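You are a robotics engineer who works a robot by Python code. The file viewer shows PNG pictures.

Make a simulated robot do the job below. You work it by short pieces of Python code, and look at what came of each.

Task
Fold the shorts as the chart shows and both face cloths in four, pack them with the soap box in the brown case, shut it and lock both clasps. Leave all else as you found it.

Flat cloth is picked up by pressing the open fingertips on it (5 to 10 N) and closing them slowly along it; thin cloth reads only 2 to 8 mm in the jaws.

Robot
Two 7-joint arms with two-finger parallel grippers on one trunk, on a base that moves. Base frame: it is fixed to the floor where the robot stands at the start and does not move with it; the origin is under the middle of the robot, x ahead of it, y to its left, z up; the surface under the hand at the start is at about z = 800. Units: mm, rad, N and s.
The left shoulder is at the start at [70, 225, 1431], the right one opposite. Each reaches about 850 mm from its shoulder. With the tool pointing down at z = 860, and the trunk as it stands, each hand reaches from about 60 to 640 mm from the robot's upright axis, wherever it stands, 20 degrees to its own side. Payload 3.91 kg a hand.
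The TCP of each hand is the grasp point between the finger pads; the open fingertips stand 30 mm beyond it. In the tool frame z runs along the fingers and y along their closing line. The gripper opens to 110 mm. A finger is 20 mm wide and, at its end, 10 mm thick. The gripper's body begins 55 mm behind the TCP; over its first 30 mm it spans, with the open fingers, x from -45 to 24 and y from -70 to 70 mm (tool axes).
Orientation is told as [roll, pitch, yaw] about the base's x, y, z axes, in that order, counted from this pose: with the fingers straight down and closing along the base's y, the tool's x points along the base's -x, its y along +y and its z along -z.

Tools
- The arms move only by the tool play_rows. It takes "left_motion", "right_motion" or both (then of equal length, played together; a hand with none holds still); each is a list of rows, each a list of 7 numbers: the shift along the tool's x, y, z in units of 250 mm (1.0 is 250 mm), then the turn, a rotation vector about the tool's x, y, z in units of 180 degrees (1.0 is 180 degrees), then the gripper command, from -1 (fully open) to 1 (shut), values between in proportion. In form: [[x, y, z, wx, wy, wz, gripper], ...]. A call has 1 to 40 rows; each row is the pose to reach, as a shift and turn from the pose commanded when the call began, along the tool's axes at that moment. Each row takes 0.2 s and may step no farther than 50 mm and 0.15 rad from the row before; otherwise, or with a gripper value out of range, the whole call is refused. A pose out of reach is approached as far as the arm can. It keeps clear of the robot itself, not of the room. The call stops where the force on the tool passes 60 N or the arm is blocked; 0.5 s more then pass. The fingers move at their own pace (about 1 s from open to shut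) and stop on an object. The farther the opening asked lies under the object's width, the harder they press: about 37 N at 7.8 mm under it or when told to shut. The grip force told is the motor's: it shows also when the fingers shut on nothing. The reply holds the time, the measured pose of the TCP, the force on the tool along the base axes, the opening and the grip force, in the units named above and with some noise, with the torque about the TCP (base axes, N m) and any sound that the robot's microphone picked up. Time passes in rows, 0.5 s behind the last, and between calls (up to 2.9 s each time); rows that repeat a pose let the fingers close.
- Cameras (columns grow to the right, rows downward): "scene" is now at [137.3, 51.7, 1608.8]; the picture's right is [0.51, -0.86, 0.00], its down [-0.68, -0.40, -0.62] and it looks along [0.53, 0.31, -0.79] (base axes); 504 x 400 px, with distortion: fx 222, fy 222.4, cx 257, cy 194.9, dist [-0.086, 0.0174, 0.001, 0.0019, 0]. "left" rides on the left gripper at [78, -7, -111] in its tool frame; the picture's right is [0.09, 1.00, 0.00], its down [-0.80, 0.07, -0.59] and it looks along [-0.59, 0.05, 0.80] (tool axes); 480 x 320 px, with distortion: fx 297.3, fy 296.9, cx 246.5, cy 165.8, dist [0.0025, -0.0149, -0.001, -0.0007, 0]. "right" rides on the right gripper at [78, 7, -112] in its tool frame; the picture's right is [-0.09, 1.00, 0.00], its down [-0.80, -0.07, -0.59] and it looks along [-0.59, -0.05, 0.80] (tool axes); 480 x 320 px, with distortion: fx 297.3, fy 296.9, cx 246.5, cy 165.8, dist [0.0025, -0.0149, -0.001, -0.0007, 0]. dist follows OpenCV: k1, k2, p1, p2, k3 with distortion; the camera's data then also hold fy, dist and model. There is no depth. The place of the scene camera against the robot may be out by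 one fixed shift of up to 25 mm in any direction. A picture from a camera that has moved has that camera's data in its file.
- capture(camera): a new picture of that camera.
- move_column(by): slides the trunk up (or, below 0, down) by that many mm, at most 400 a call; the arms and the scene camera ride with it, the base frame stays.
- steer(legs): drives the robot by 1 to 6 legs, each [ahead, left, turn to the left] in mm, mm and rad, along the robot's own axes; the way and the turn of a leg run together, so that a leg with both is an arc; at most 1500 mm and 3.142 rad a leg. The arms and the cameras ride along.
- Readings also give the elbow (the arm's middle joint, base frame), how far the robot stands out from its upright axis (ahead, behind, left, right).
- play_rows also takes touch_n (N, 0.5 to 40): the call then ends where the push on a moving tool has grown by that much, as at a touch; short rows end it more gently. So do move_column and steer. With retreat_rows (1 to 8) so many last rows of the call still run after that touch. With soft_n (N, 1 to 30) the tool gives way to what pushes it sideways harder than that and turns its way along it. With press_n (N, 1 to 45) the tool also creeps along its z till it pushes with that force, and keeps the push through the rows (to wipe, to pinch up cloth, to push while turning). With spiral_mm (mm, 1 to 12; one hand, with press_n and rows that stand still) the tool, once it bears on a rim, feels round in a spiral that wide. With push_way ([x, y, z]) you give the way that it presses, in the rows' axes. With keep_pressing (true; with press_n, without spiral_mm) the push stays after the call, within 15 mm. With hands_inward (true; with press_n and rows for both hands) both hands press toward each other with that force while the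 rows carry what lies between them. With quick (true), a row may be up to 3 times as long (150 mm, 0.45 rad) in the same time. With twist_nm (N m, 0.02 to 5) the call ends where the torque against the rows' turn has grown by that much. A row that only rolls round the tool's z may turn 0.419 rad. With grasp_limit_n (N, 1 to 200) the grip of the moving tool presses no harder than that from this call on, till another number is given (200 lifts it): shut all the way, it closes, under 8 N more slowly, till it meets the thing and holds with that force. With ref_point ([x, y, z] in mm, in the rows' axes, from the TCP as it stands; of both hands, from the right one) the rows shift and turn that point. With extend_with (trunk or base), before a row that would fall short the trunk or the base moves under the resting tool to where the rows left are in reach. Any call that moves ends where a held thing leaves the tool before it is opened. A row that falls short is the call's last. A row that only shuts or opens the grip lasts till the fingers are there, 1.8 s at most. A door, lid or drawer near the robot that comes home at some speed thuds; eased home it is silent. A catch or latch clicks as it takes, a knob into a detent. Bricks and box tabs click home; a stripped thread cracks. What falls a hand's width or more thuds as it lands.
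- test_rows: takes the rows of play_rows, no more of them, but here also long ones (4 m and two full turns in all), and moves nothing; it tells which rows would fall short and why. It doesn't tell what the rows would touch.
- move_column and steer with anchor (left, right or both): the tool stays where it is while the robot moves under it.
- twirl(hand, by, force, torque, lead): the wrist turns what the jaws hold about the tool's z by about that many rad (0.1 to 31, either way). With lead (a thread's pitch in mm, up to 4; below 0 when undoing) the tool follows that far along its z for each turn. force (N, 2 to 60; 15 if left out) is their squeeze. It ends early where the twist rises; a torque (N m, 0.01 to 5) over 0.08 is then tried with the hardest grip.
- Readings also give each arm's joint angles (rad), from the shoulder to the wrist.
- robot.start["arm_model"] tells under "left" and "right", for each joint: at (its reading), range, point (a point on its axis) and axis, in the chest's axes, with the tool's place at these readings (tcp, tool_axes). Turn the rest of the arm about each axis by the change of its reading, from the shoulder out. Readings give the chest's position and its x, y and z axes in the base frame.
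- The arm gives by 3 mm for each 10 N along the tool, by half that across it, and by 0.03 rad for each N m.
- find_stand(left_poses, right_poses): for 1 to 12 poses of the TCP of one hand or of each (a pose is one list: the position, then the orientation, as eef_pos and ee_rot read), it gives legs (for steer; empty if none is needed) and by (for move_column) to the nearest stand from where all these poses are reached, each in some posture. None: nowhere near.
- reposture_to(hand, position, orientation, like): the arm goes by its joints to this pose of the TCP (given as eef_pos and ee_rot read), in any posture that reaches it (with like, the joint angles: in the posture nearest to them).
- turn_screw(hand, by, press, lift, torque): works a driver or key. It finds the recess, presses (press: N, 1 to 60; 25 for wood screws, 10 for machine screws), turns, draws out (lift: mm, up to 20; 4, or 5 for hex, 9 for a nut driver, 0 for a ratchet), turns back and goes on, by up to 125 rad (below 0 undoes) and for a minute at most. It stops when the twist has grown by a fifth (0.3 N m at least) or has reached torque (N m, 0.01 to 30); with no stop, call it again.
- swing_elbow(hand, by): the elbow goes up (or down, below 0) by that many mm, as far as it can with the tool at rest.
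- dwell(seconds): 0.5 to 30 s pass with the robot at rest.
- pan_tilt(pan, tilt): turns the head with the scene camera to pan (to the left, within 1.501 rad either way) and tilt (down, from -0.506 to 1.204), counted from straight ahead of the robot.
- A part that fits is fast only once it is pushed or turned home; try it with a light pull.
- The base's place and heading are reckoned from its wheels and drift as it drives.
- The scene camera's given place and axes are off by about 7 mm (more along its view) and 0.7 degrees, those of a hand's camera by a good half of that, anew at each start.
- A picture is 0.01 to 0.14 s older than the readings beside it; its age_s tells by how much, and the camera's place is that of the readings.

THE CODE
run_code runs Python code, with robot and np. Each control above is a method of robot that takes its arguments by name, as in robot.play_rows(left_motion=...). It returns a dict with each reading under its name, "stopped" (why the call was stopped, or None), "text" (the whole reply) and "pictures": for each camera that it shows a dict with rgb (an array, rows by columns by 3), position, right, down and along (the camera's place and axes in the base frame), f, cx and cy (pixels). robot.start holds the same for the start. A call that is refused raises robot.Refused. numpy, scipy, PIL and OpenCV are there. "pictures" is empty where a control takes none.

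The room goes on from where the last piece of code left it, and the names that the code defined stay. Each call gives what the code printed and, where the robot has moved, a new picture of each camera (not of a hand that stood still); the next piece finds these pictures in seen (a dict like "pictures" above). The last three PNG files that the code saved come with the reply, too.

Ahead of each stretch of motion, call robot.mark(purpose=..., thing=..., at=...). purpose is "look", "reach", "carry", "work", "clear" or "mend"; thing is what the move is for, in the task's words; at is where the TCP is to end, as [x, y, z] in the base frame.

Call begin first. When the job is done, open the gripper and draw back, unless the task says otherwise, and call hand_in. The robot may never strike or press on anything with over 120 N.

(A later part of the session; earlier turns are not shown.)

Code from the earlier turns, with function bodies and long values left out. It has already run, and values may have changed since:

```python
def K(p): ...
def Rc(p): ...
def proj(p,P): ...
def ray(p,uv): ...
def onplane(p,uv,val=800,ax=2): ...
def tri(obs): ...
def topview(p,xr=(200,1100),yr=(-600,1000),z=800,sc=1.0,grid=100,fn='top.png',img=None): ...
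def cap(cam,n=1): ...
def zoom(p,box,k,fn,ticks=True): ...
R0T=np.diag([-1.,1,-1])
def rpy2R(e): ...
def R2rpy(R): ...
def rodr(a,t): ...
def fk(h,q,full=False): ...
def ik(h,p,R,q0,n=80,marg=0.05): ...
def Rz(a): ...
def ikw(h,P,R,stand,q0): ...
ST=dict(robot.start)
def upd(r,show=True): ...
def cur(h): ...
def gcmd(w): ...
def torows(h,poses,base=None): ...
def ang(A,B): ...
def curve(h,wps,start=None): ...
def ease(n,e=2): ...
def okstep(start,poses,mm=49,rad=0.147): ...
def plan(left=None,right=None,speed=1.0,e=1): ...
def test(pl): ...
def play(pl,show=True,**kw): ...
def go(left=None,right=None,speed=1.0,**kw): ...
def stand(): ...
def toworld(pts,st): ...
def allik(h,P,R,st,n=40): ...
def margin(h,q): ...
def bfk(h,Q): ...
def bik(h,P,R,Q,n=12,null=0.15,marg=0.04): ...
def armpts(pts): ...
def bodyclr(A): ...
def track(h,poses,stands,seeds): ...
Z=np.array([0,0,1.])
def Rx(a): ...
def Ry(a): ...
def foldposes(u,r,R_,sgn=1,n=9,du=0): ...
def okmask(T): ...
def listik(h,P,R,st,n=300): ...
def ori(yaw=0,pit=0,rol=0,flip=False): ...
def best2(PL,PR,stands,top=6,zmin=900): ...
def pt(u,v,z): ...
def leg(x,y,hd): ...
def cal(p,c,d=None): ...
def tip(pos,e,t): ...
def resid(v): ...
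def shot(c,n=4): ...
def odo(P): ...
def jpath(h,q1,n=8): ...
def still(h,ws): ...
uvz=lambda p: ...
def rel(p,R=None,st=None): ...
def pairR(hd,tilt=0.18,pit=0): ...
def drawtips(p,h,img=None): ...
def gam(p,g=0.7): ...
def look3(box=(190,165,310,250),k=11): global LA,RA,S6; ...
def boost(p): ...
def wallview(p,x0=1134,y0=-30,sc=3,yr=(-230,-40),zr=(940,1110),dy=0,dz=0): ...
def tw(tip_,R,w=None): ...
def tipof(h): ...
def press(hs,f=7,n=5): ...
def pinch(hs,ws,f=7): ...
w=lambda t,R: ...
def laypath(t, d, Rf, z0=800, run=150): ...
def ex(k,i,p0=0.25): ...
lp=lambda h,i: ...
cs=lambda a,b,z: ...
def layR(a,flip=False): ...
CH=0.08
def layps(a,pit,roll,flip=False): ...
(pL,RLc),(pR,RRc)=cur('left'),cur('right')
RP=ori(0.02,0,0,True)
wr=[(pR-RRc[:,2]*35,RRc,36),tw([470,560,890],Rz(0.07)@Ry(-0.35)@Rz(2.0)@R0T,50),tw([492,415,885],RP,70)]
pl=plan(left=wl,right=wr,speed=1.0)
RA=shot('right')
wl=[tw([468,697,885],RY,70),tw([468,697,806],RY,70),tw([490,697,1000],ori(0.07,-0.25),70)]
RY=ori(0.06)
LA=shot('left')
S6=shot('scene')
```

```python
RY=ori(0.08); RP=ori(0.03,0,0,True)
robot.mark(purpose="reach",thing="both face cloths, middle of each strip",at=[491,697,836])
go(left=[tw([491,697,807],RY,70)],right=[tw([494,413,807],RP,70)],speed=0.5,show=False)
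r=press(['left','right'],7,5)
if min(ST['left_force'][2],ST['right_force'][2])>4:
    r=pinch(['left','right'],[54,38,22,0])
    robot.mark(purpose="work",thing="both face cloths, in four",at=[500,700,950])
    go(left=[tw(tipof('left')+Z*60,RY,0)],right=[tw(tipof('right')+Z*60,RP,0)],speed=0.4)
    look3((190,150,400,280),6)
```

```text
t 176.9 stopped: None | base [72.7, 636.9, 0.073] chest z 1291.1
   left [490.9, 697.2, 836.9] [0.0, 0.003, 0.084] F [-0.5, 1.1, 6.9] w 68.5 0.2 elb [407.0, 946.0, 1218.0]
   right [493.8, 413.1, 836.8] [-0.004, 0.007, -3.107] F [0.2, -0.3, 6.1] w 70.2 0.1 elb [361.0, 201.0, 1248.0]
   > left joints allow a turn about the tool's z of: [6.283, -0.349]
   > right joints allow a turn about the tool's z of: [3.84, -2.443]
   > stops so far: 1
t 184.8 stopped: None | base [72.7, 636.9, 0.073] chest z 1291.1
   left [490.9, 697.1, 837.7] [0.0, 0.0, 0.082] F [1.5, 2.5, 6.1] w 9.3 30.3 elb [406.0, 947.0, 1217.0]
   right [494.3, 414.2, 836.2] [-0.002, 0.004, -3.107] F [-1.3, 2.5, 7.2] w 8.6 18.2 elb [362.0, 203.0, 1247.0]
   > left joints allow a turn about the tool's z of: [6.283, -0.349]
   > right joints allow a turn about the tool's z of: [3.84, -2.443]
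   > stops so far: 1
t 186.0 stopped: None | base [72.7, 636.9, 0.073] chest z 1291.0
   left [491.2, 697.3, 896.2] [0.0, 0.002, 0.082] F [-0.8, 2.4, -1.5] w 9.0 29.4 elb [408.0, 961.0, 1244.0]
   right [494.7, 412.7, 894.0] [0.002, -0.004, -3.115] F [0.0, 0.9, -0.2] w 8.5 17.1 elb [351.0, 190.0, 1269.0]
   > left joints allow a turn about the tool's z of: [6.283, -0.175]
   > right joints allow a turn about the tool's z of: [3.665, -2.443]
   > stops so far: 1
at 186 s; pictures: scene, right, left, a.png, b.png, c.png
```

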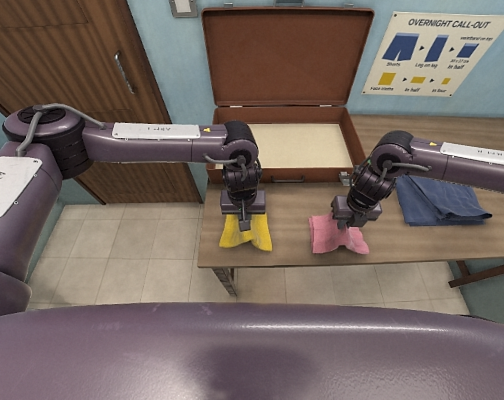

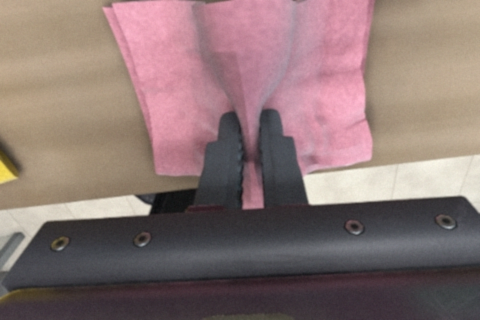

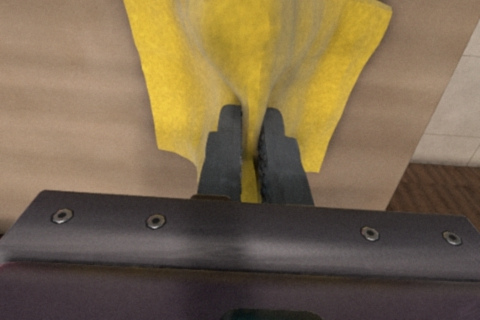

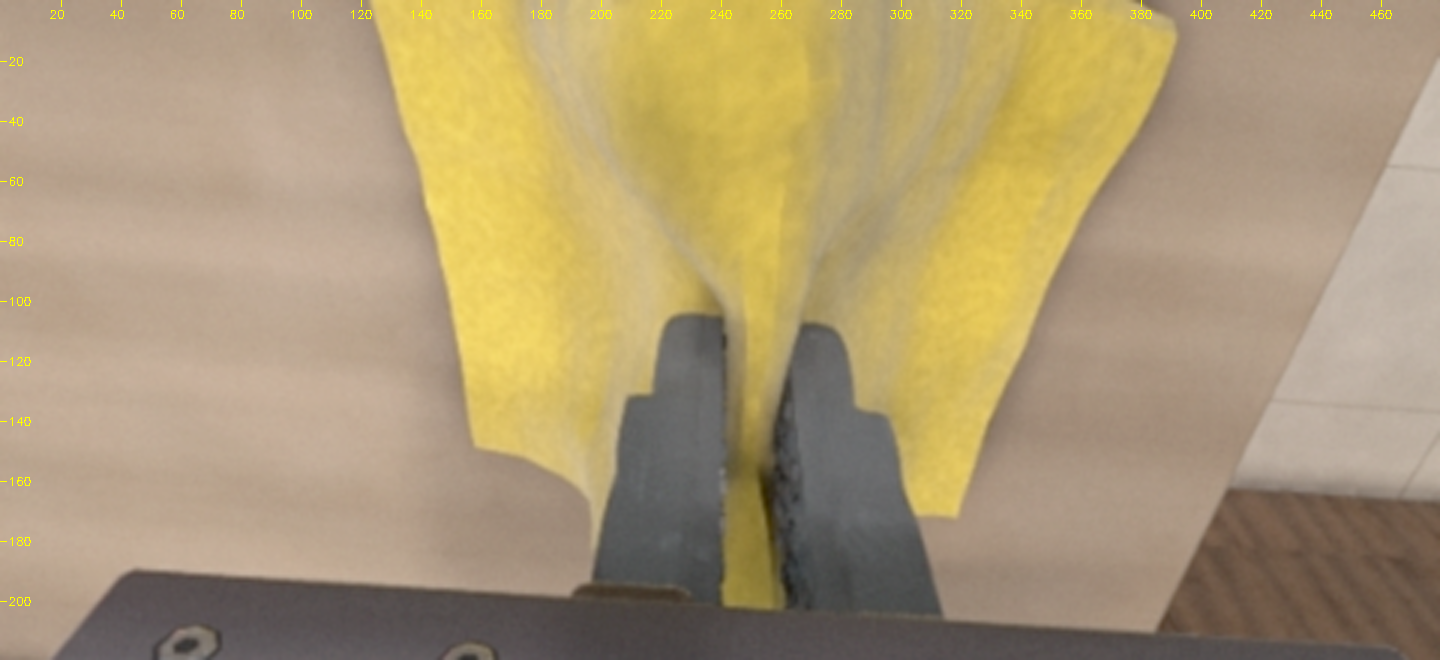

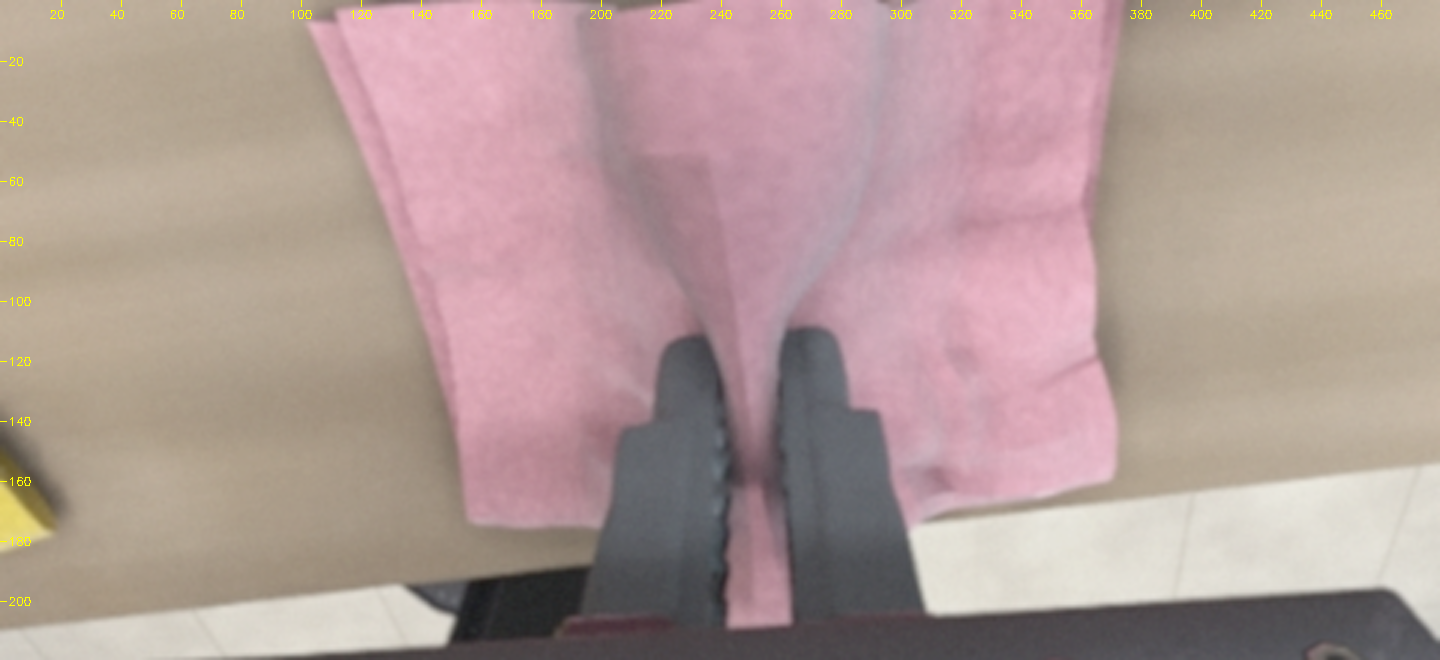

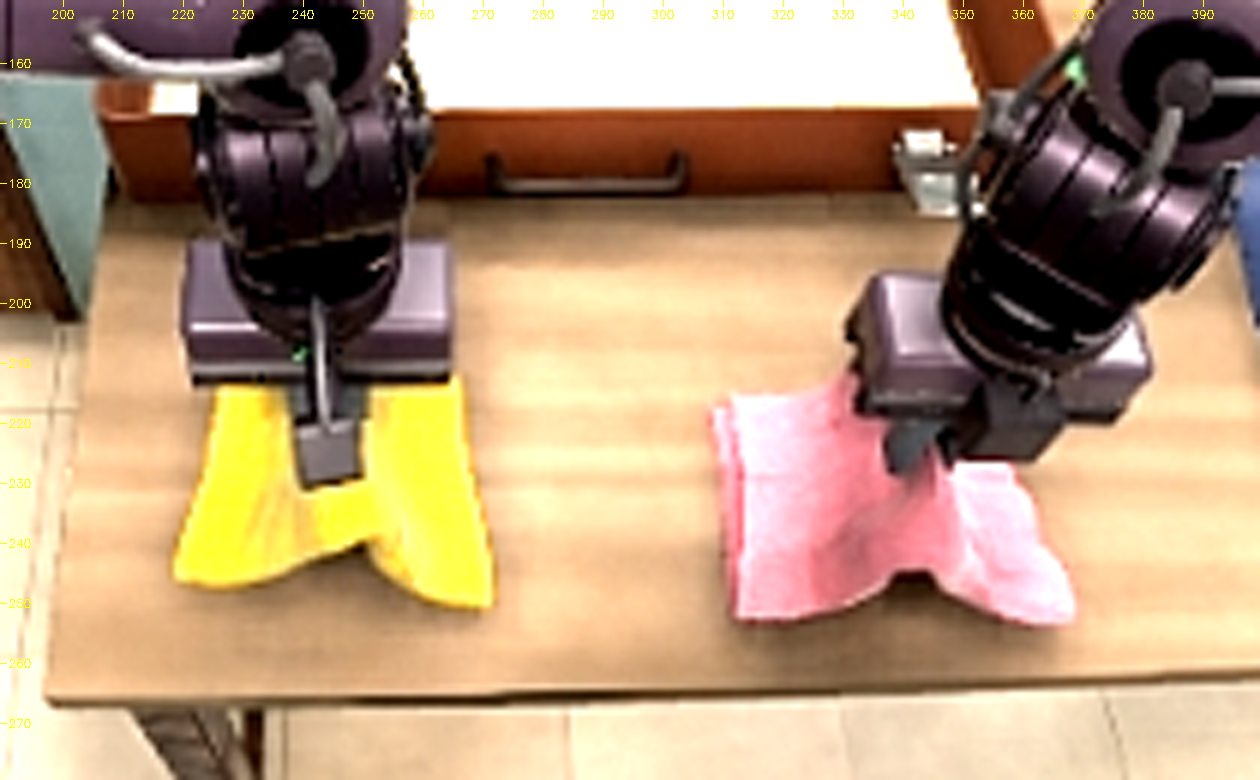

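```python
wl=[tw([495,700,925],RY,0),tw([530,735,1010],ori(-0.15,-0.12),0)]
wr=[tw([498,415,925],RP,0),tw([520,470,1010],ori(-0.15,-0.12,0,True),0)]
pl=plan(left=wl,right=wr,speed=0.5); t=test(pl)
if 'every row' in t['text']:
    play(pl); look3((190,130,400,260),6)
```

```text
test(8 rows): every row is in reach
t 188.2 stopped: None | base [72.7, 637.0, 0.073] chest z 1291.0
   left [526.3, 735.7, 1038.8] [0.004, -0.12, -0.15] F [-0.9, 1.6, -1.7] w 9.0 28.8 elb [386.0, 999.0, 1368.0]
   right [515.3, 472.2, 1038.6] [0.002, 0.12, 2.995] F [-0.2, 0.0, 0.2] w 8.5 17.8 elb [370.0, 223.0, 1378.0]
   > left joints allow a turn about the tool's z of: [6.109, -0.175]
   > right joints allow a turn about the tool's z of: [3.142, -2.967]
   > stops so far: 1
at 189 s; pictures: scene, right, left, a.png, b.png, c.png
```

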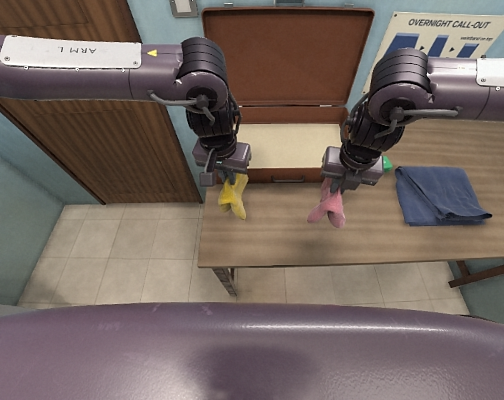

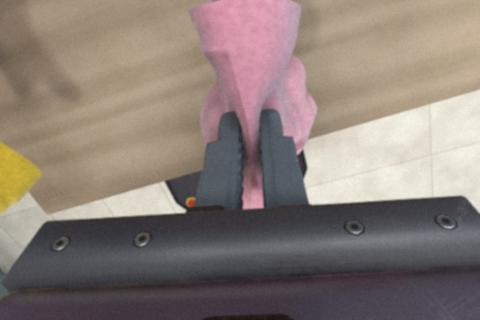

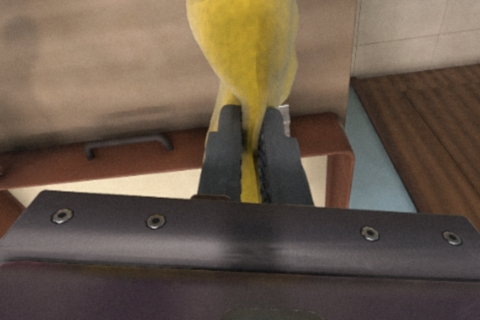

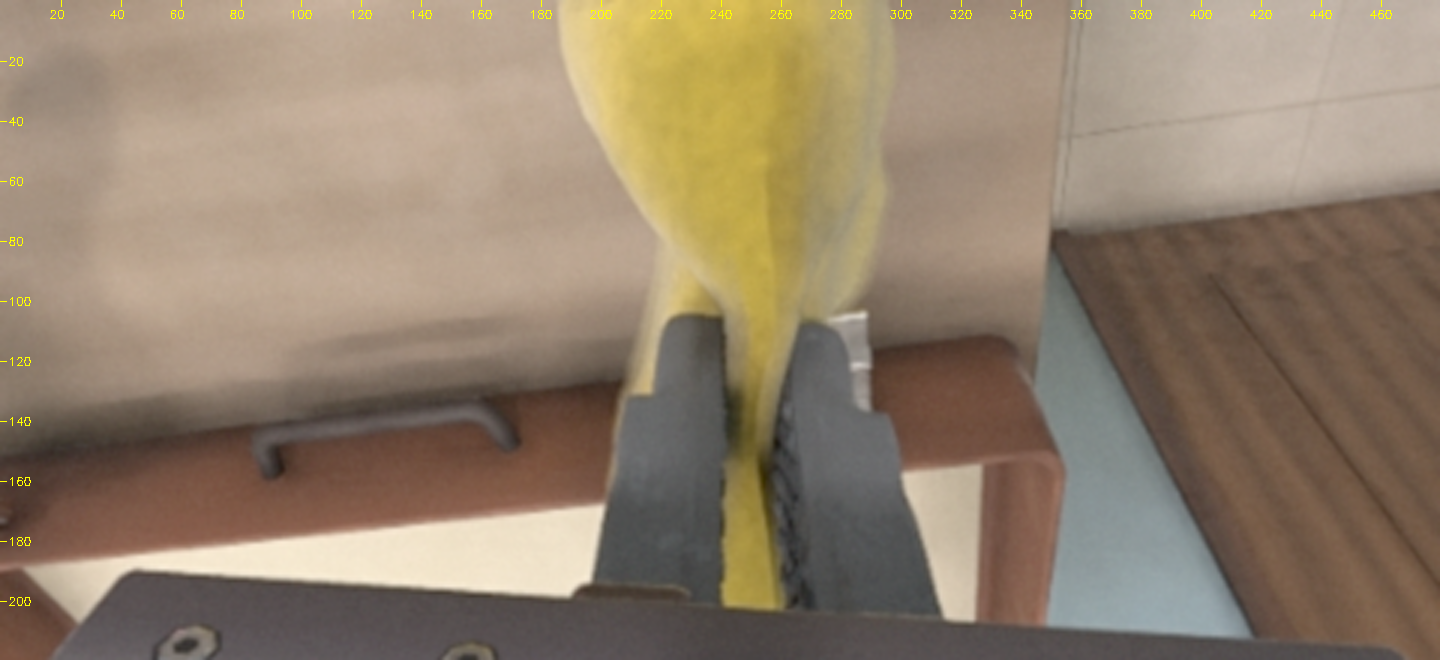

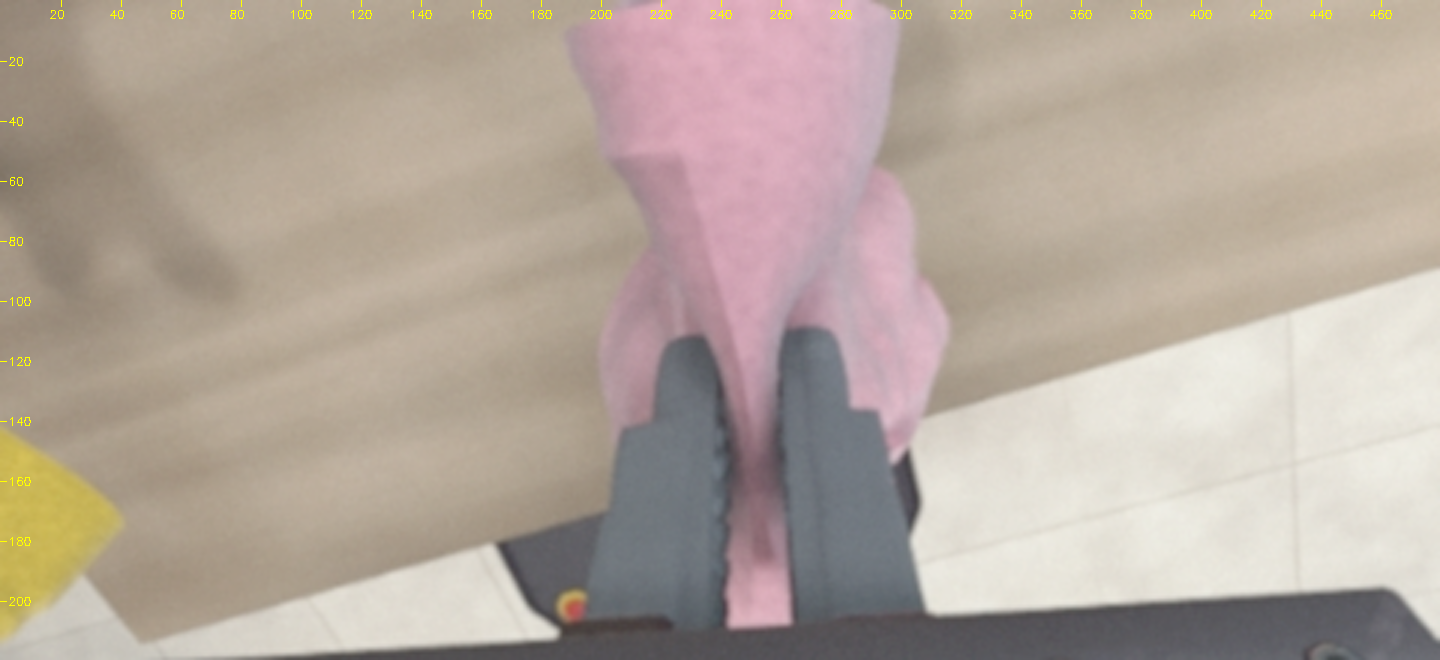

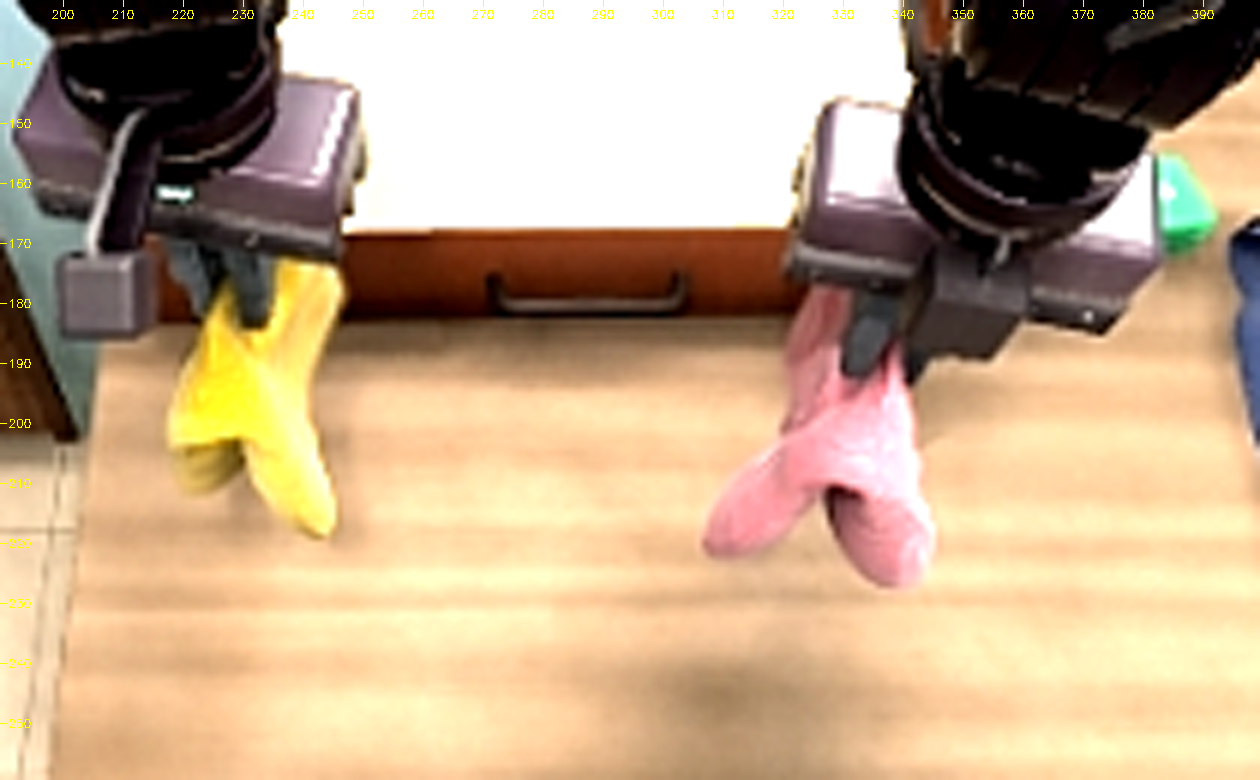

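```python
robot.mark(purpose="carry",thing="yellow face cloth, into the case",at=[915,680,858])
r=upd(robot.steer(legs=[leg(330,485,0.38)]))
S7=shot('scene',5)
topview(S7,fn='a.png',sc=1.7,yr=(250,920),xr=(600,1100),z=889,grid=50)
topview(S7,fn='b.png',sc=1.7,yr=(250,920),xr=(600,1100),z=805,grid=50)
```

```text
t 190.8 stopped: None | base [335.4, 485.7, 0.385] chest z 1290.9
   left [738.5, 713.2, 1038.6] [0.004, -0.119, 0.15] F [-0.5, 2.6, -0.7] w 9.0 29.0 elb [522.0, 924.0, 1369.0]
   right [808.1, 458.4, 1038.3] [0.0, 0.119, -2.984] F [0.4, 0.8, 0.6] w 8.5 17.5 elb [742.0, 178.0, 1378.0]
   > stops so far: 1
at 191 s; pictures: scene, right, left, a.png, b.png
```

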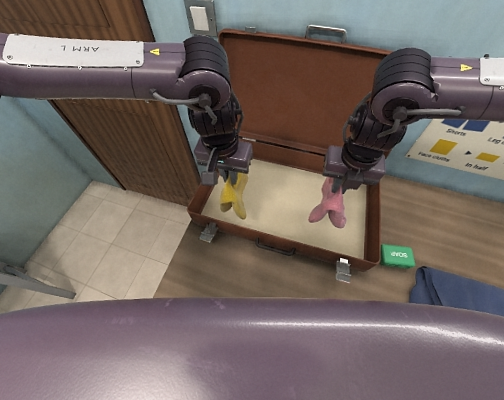

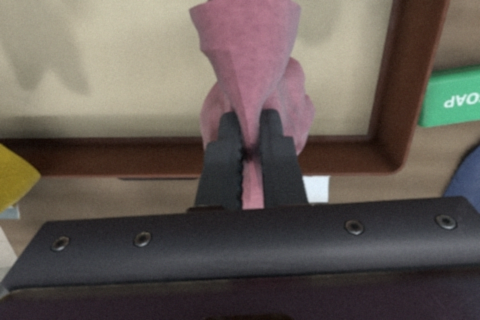

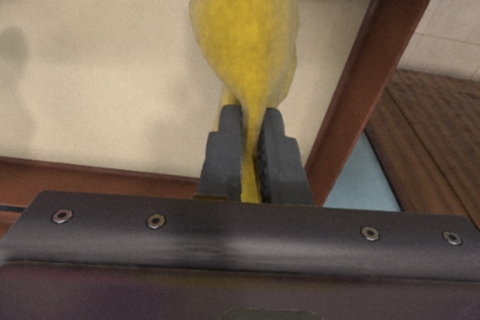

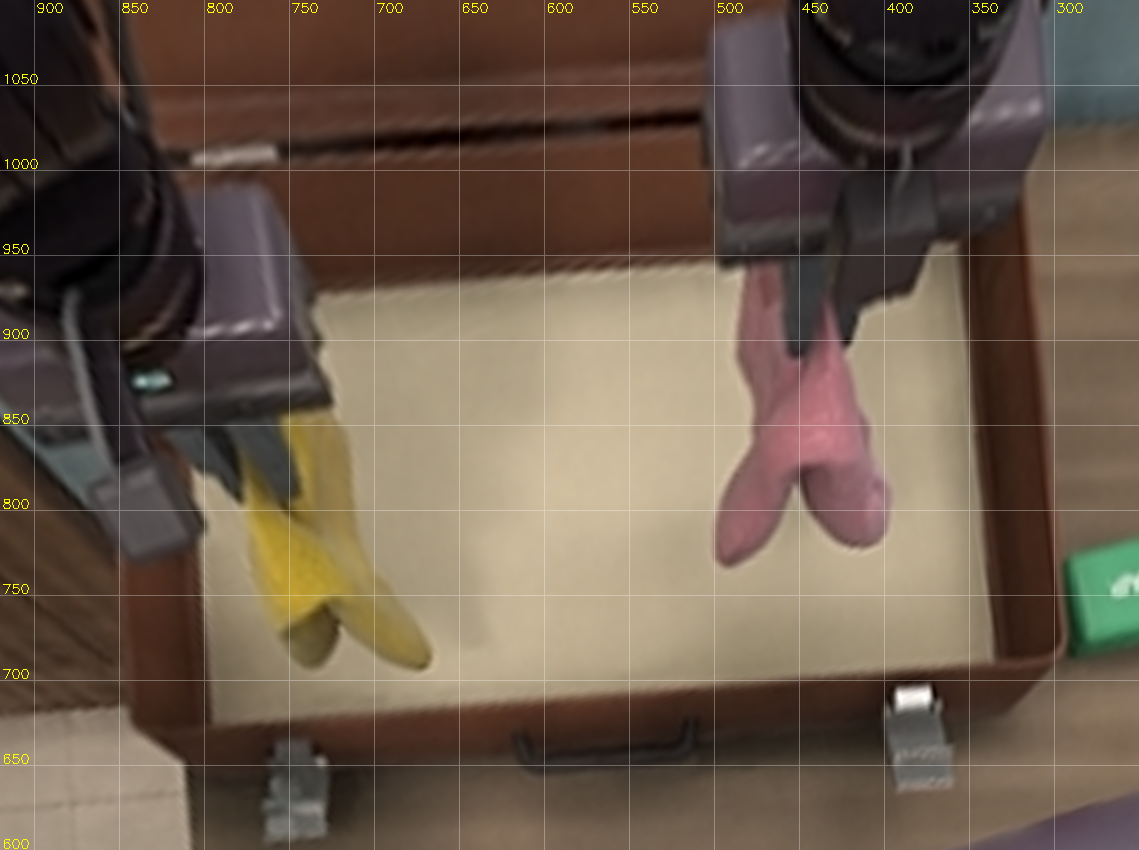

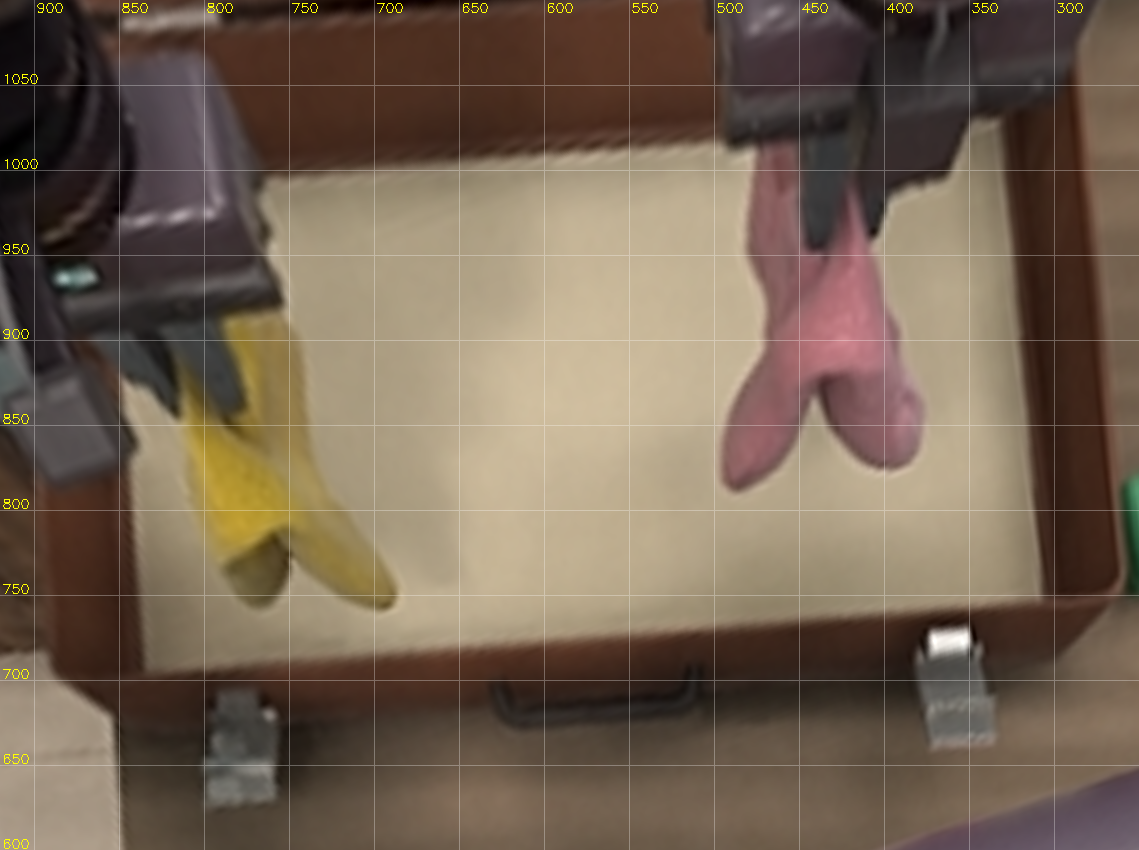

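```python
CO=np.array([713.,305,0])
def layc(a,pit,rolls,flip=False,b0=490):
    o=lambda r_:ori(CH,pit,r_,flip)
    pre=[tw(cs(a,b0,990),o(rolls[0]*0.7),0),tw(cs(a,b0,912),o(rolls[0]),0)]
    run=[tw(cs(a,b0-30,894),o(rolls[0]),0),tw(cs(a,b0-62,874),o((rolls[0]*2+rolls[1])/3),0),tw(cs(a,b0-93,851),o((rolls[0]+2*rolls[1])/3),0),tw(cs(a,b0-118,833),o(rolls[1]),0)]
    return pre,run
for pit,rolls in((-0.1,(0.4,0.55)),(-0.15,(0.35,0.45)),(-0.2,(0.3,0.35))):
    pre,run=layc(232,pit,rolls); t=test(plan(left=pre+run))
    pre,run=layc(82,pit,rolls,True); t=test(plan(left=[tw(cs(260,640,1100),ori(0.3,-0.3),0)],right=pre+run))
```

```text
test(14 rows): left hand would fall short: row 11, 12, 13, 14 (row 11: the arm would meet the robot's body; short by 32.0 mm and 0.035 rad; no clear posture reaches the last pose from here; it does with the base 0.0 mm ahead and -100.0 to the left; it does with the tool turned by [0.07, -0.436, -0.279] rad about the base axes; with extend_with the robot looks for a place from which the rows are in reach)
test(21 rows): every row is in reach
test(14 rows): left hand would fall short: row 12 (row 12: the arm would meet the robot's body; short by 26.0 mm and 0.017 rad; the last pose is in reach with the trunk moved by -100.0 mm; with extend_with the robot looks for a place from which the rows are in reach)
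test(21 rows): every row is in reach
test(14 rows): left hand would fall short: row 13 (row 13: the arm would meet the robot's body; short by 17.0 mm and 0.0 rad; another posture of the arm reaches the last pose; with extend_with the robot looks for a place from which the rows are in reach)
test(21 rows): left hand would fall short: row 11 (row 11: the arm would meet the other arm; short by 9.0 mm and 0.0 rad; another posture of the arm reaches the last pose; with extend_with the robot looks for a place from which the rows are in reach)
right hand would fall short: row 10 (row 10: the arm would meet the other arm; short by 3.0 mm and 0.0 rad; another posture of the arm reaches the last pose; with extend_with the robot looks for a place from which the rows are in reach)
at 193 s; pictures: scene, right, left
```

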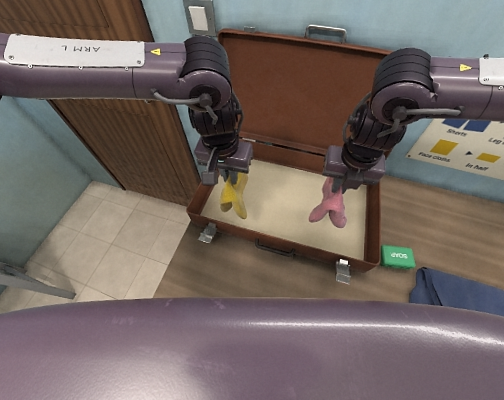

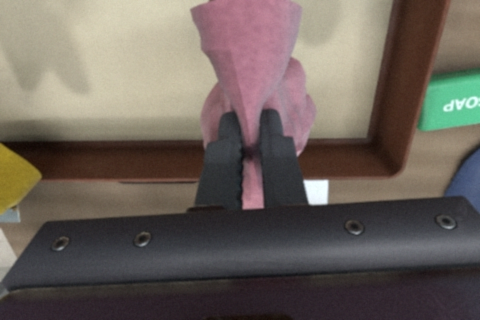

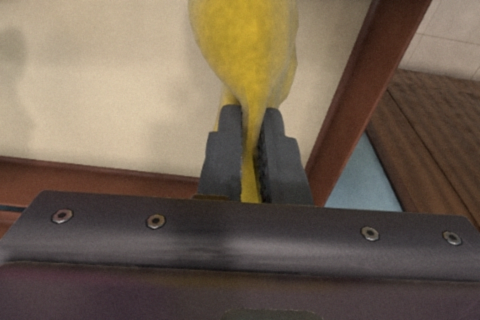

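```python
pre,run=layc(84,-0.08,(0.4,0.58),True)
pre=[tw(cs(90,400,1010),ori(CH,-0.1,0.2,True),0)]+pre
wl=[tw([720,990,1015],ori(0.3,-0.12),0)]
t=test(plan(left=wl+[wl[0]],right=pre+run))
pl=plan(left=[tw([725,960,1012],ori(0.28,-0.12),0),wl[0],wl[0]],right=pre,speed=0.7)
# let the left hand lead
n_=len(pl['left']); f,_=curve('left',wl); pl['left']=[f(u) for u in ease(int(n_*0.75))]; pl['left']+= [pl['left'][-1]]*(n_-len(pl['left']))
t=test(pl); print(okstep(cur('left'),pl['left']))
if 'every row' in t['text']:
    robot.mark(purpose="carry",thing="pink face cloth, into the case",at=run[-1][0].tolist())
    play(pl); print(ST['right_joint angles']); t=test(plan(right=run))
```

```text
test(16 rows): every row is in reach
test(15 rows): every row is in reach
True
t 197.1 stopped: None | base [335.7, 486.2, 0.383] chest z 1291.2
   left [715.2, 988.1, 1045.4] [-0.002, -0.12, 0.297] F [-1.4, 2.0, -1.6] w 8.8 28.6 elb [398.0, 1002.0, 1356.0]
   right [755.4, 788.1, 939.9] [-0.395, 0.079, -3.061] F [-0.6, 1.3, 0.9] w 8.3 17.0 elb [761.0, 415.0, 1288.0]
   > left joints allow a turn about the tool's z of: [5.236, -0.873]
   > right joints allow a turn about the tool's z of: [3.84, -3.491]
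   > stops so far: 1
[1.585, 0.058, -1.95, 1.407, -0.812, -0.042, 0.08]
test(5 rows): every row is in reach
at 197 s; pictures: scene, right, left
```

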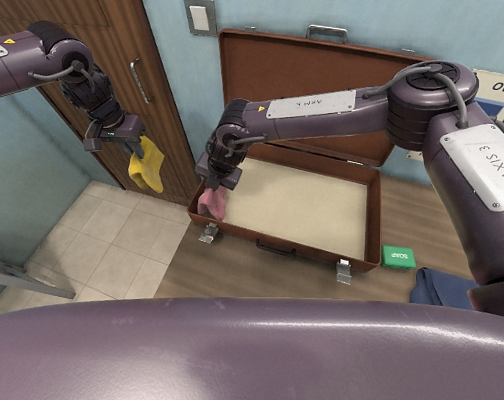

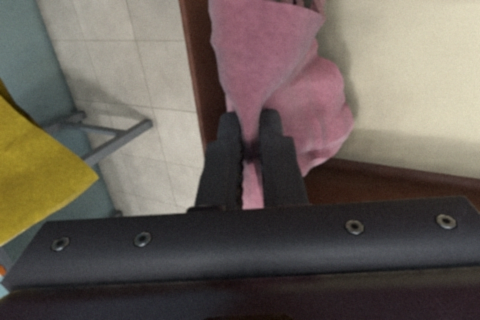

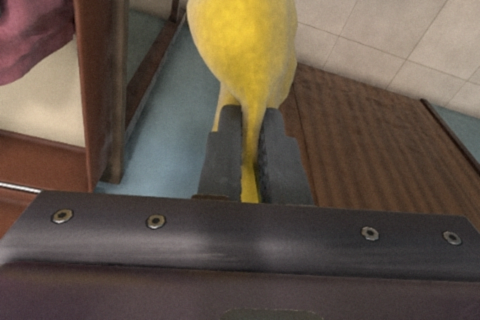

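```python
RA=shot('right'); S6=shot('scene',6)
zoom(gam(RA),(120,0,420,220),4,'a.png'); zoom(gam(S6,0.8),(175,150,275,250),10,'c.png')
```

```text
at 198 s; pictures: a.png, c.png
```

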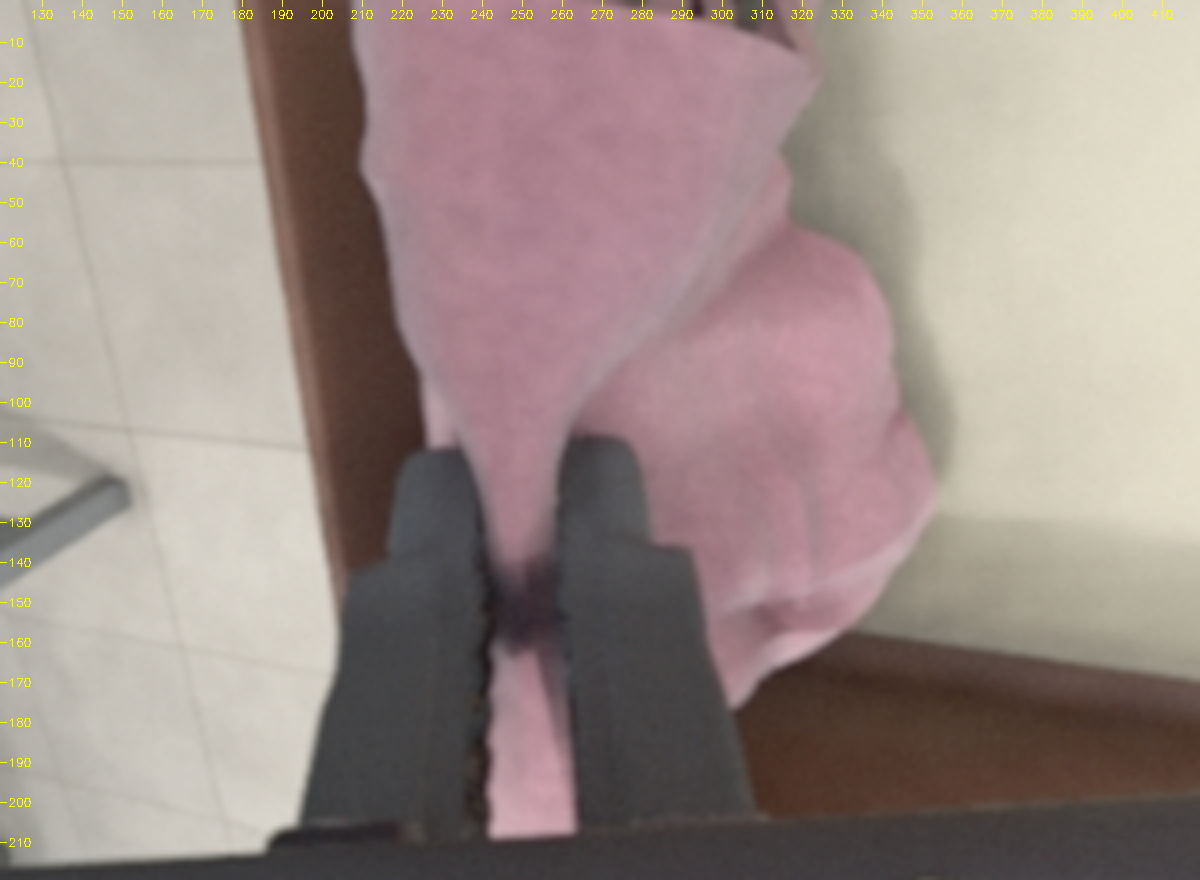

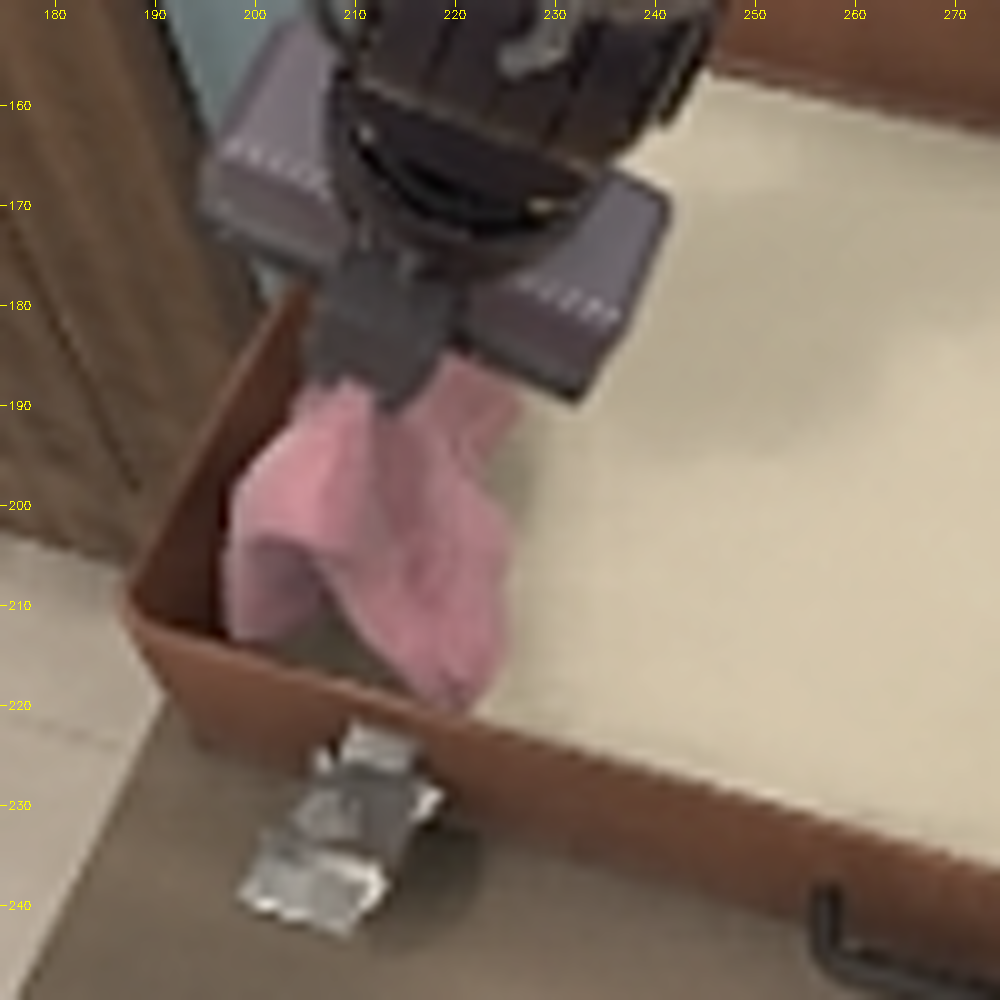

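```python
o=lambda r_:ori(CH,-0.08,r_,True)
go(right=[tw(cs(86,462,899),o(0.42),0),tw(cs(86,432,884),o(0.47),0),tw(cs(86,405,866),o(0.52),0)],speed=0.3)
RA=shot('right'); S6=shot('scene',6)
zoom(gam(RA),(120,0,420,220),4,'a.png'); zoom(gam(S6,0.8),(175,150,275,250),10,'c.png')
```

```text
t 200.1 stopped: None | base [335.7, 486.2, 0.383] chest z 1290.8
   left [715.4, 988.8, 1044.9] [-0.002, -0.12, 0.297] F [-1.8, 2.5, -0.3] w 8.8 28.9 elb [397.0, 1002.0, 1355.0]
   right [765.3, 700.7, 891.5] [-0.52, 0.084, -3.066] F [-2.7, -0.4, 0.2] w 8.3 17.0 elb [782.0, 317.0, 1264.0]
   > right joints allow a turn about the tool's z of: [4.363, -3.142]
   > stops so far: 1
at 200 s; pictures: scene, right, a.png, c.png
```

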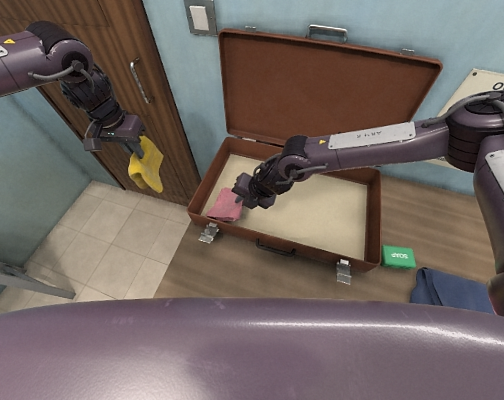

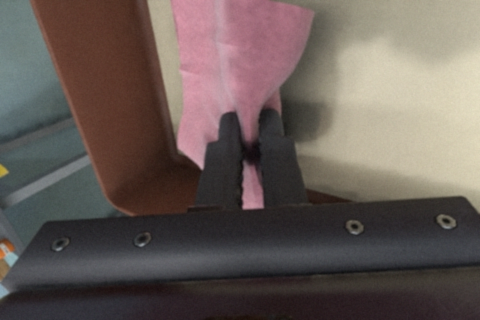

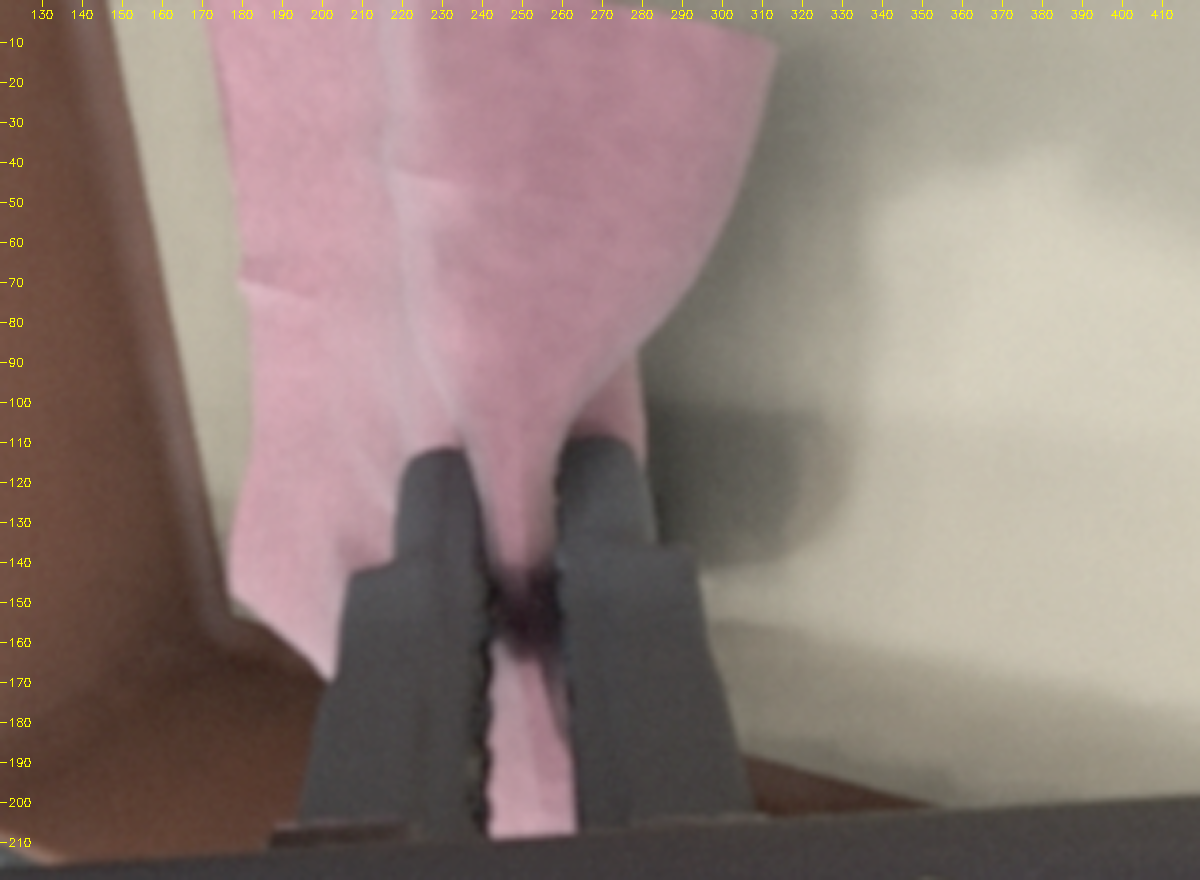

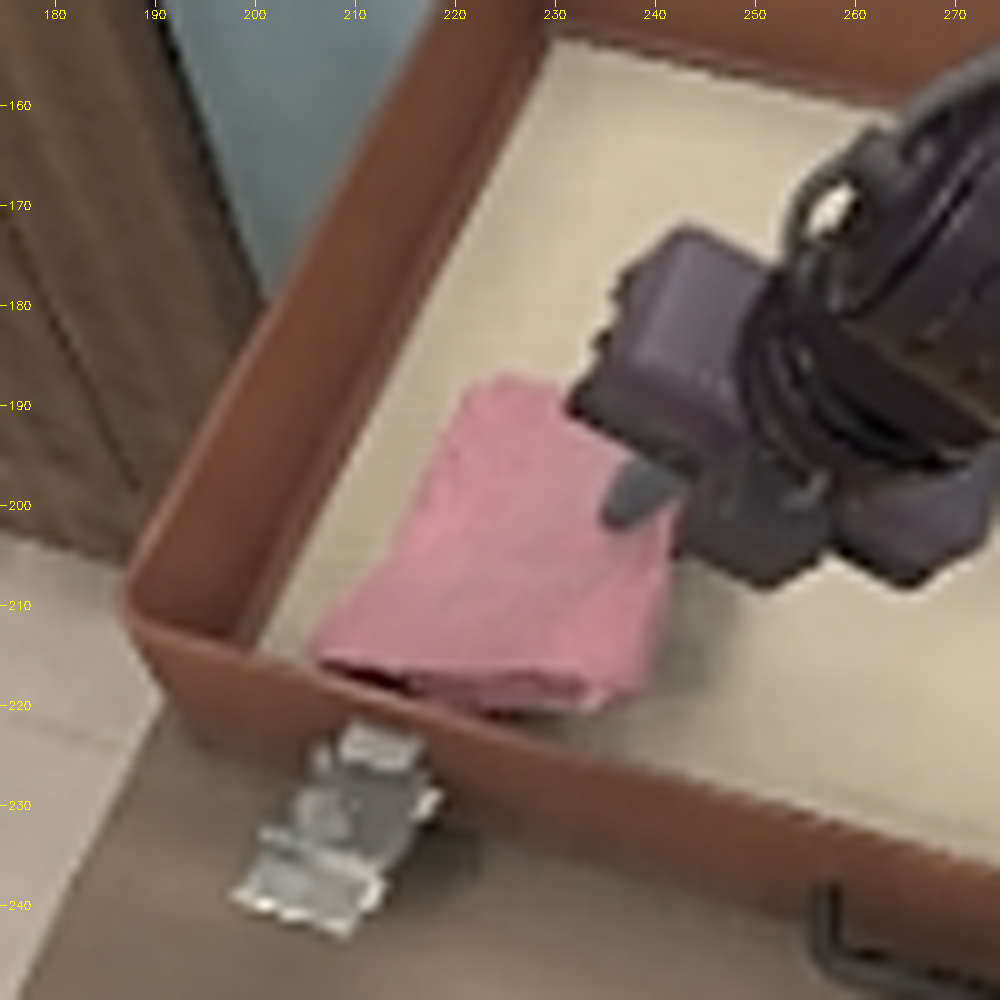

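```python
go(right=[tw(cs(86,388,847),o(0.56),0),tw(cs(86,374,833),o(0.58),0)],speed=0.3,show=False)
pR,RRc=cur('right')
robot.mark(purpose="clear",thing="pink face cloth",at=[790,470,1000])
play({'right':[(pR,RRc,40)]},show=False)
go(right=[(pR-RRc[:,2]*40,RRc,40),tw(cs(90,300,920),o(0.4),50),tw(cs(90,150,975),ori(0.3,-0.1,0,True),80)],speed=0.9)
S6=shot('scene',6); zoom(gam(S6,0.8),(175,150,275,250),10,'c.png')
topview(S6,fn='a.png',sc=3,yr=(600,880),xr=(640,900),z=820,grid=20)
```

```text
t 204.0 stopped: None | base [335.7, 486.2, 0.383] chest z 1291.0
   left [715.8, 987.9, 1045.0] [-0.002, -0.12, 0.297] F [0.7, 1.6, -0.3] w 8.8 28.7 elb [398.0, 1002.0, 1356.0]
   right [786.3, 459.6, 1004.6] [-0.005, 0.103, -2.847] F [-0.1, 0.0, 1.1] w 80.2 0.0 elb [745.0, 185.0, 1380.0]
   > right joints allow a turn about the tool's z of: [3.316, -2.793]
   > stops so far: 1
at 204 s; pictures: scene, right, c.png, a.png
```

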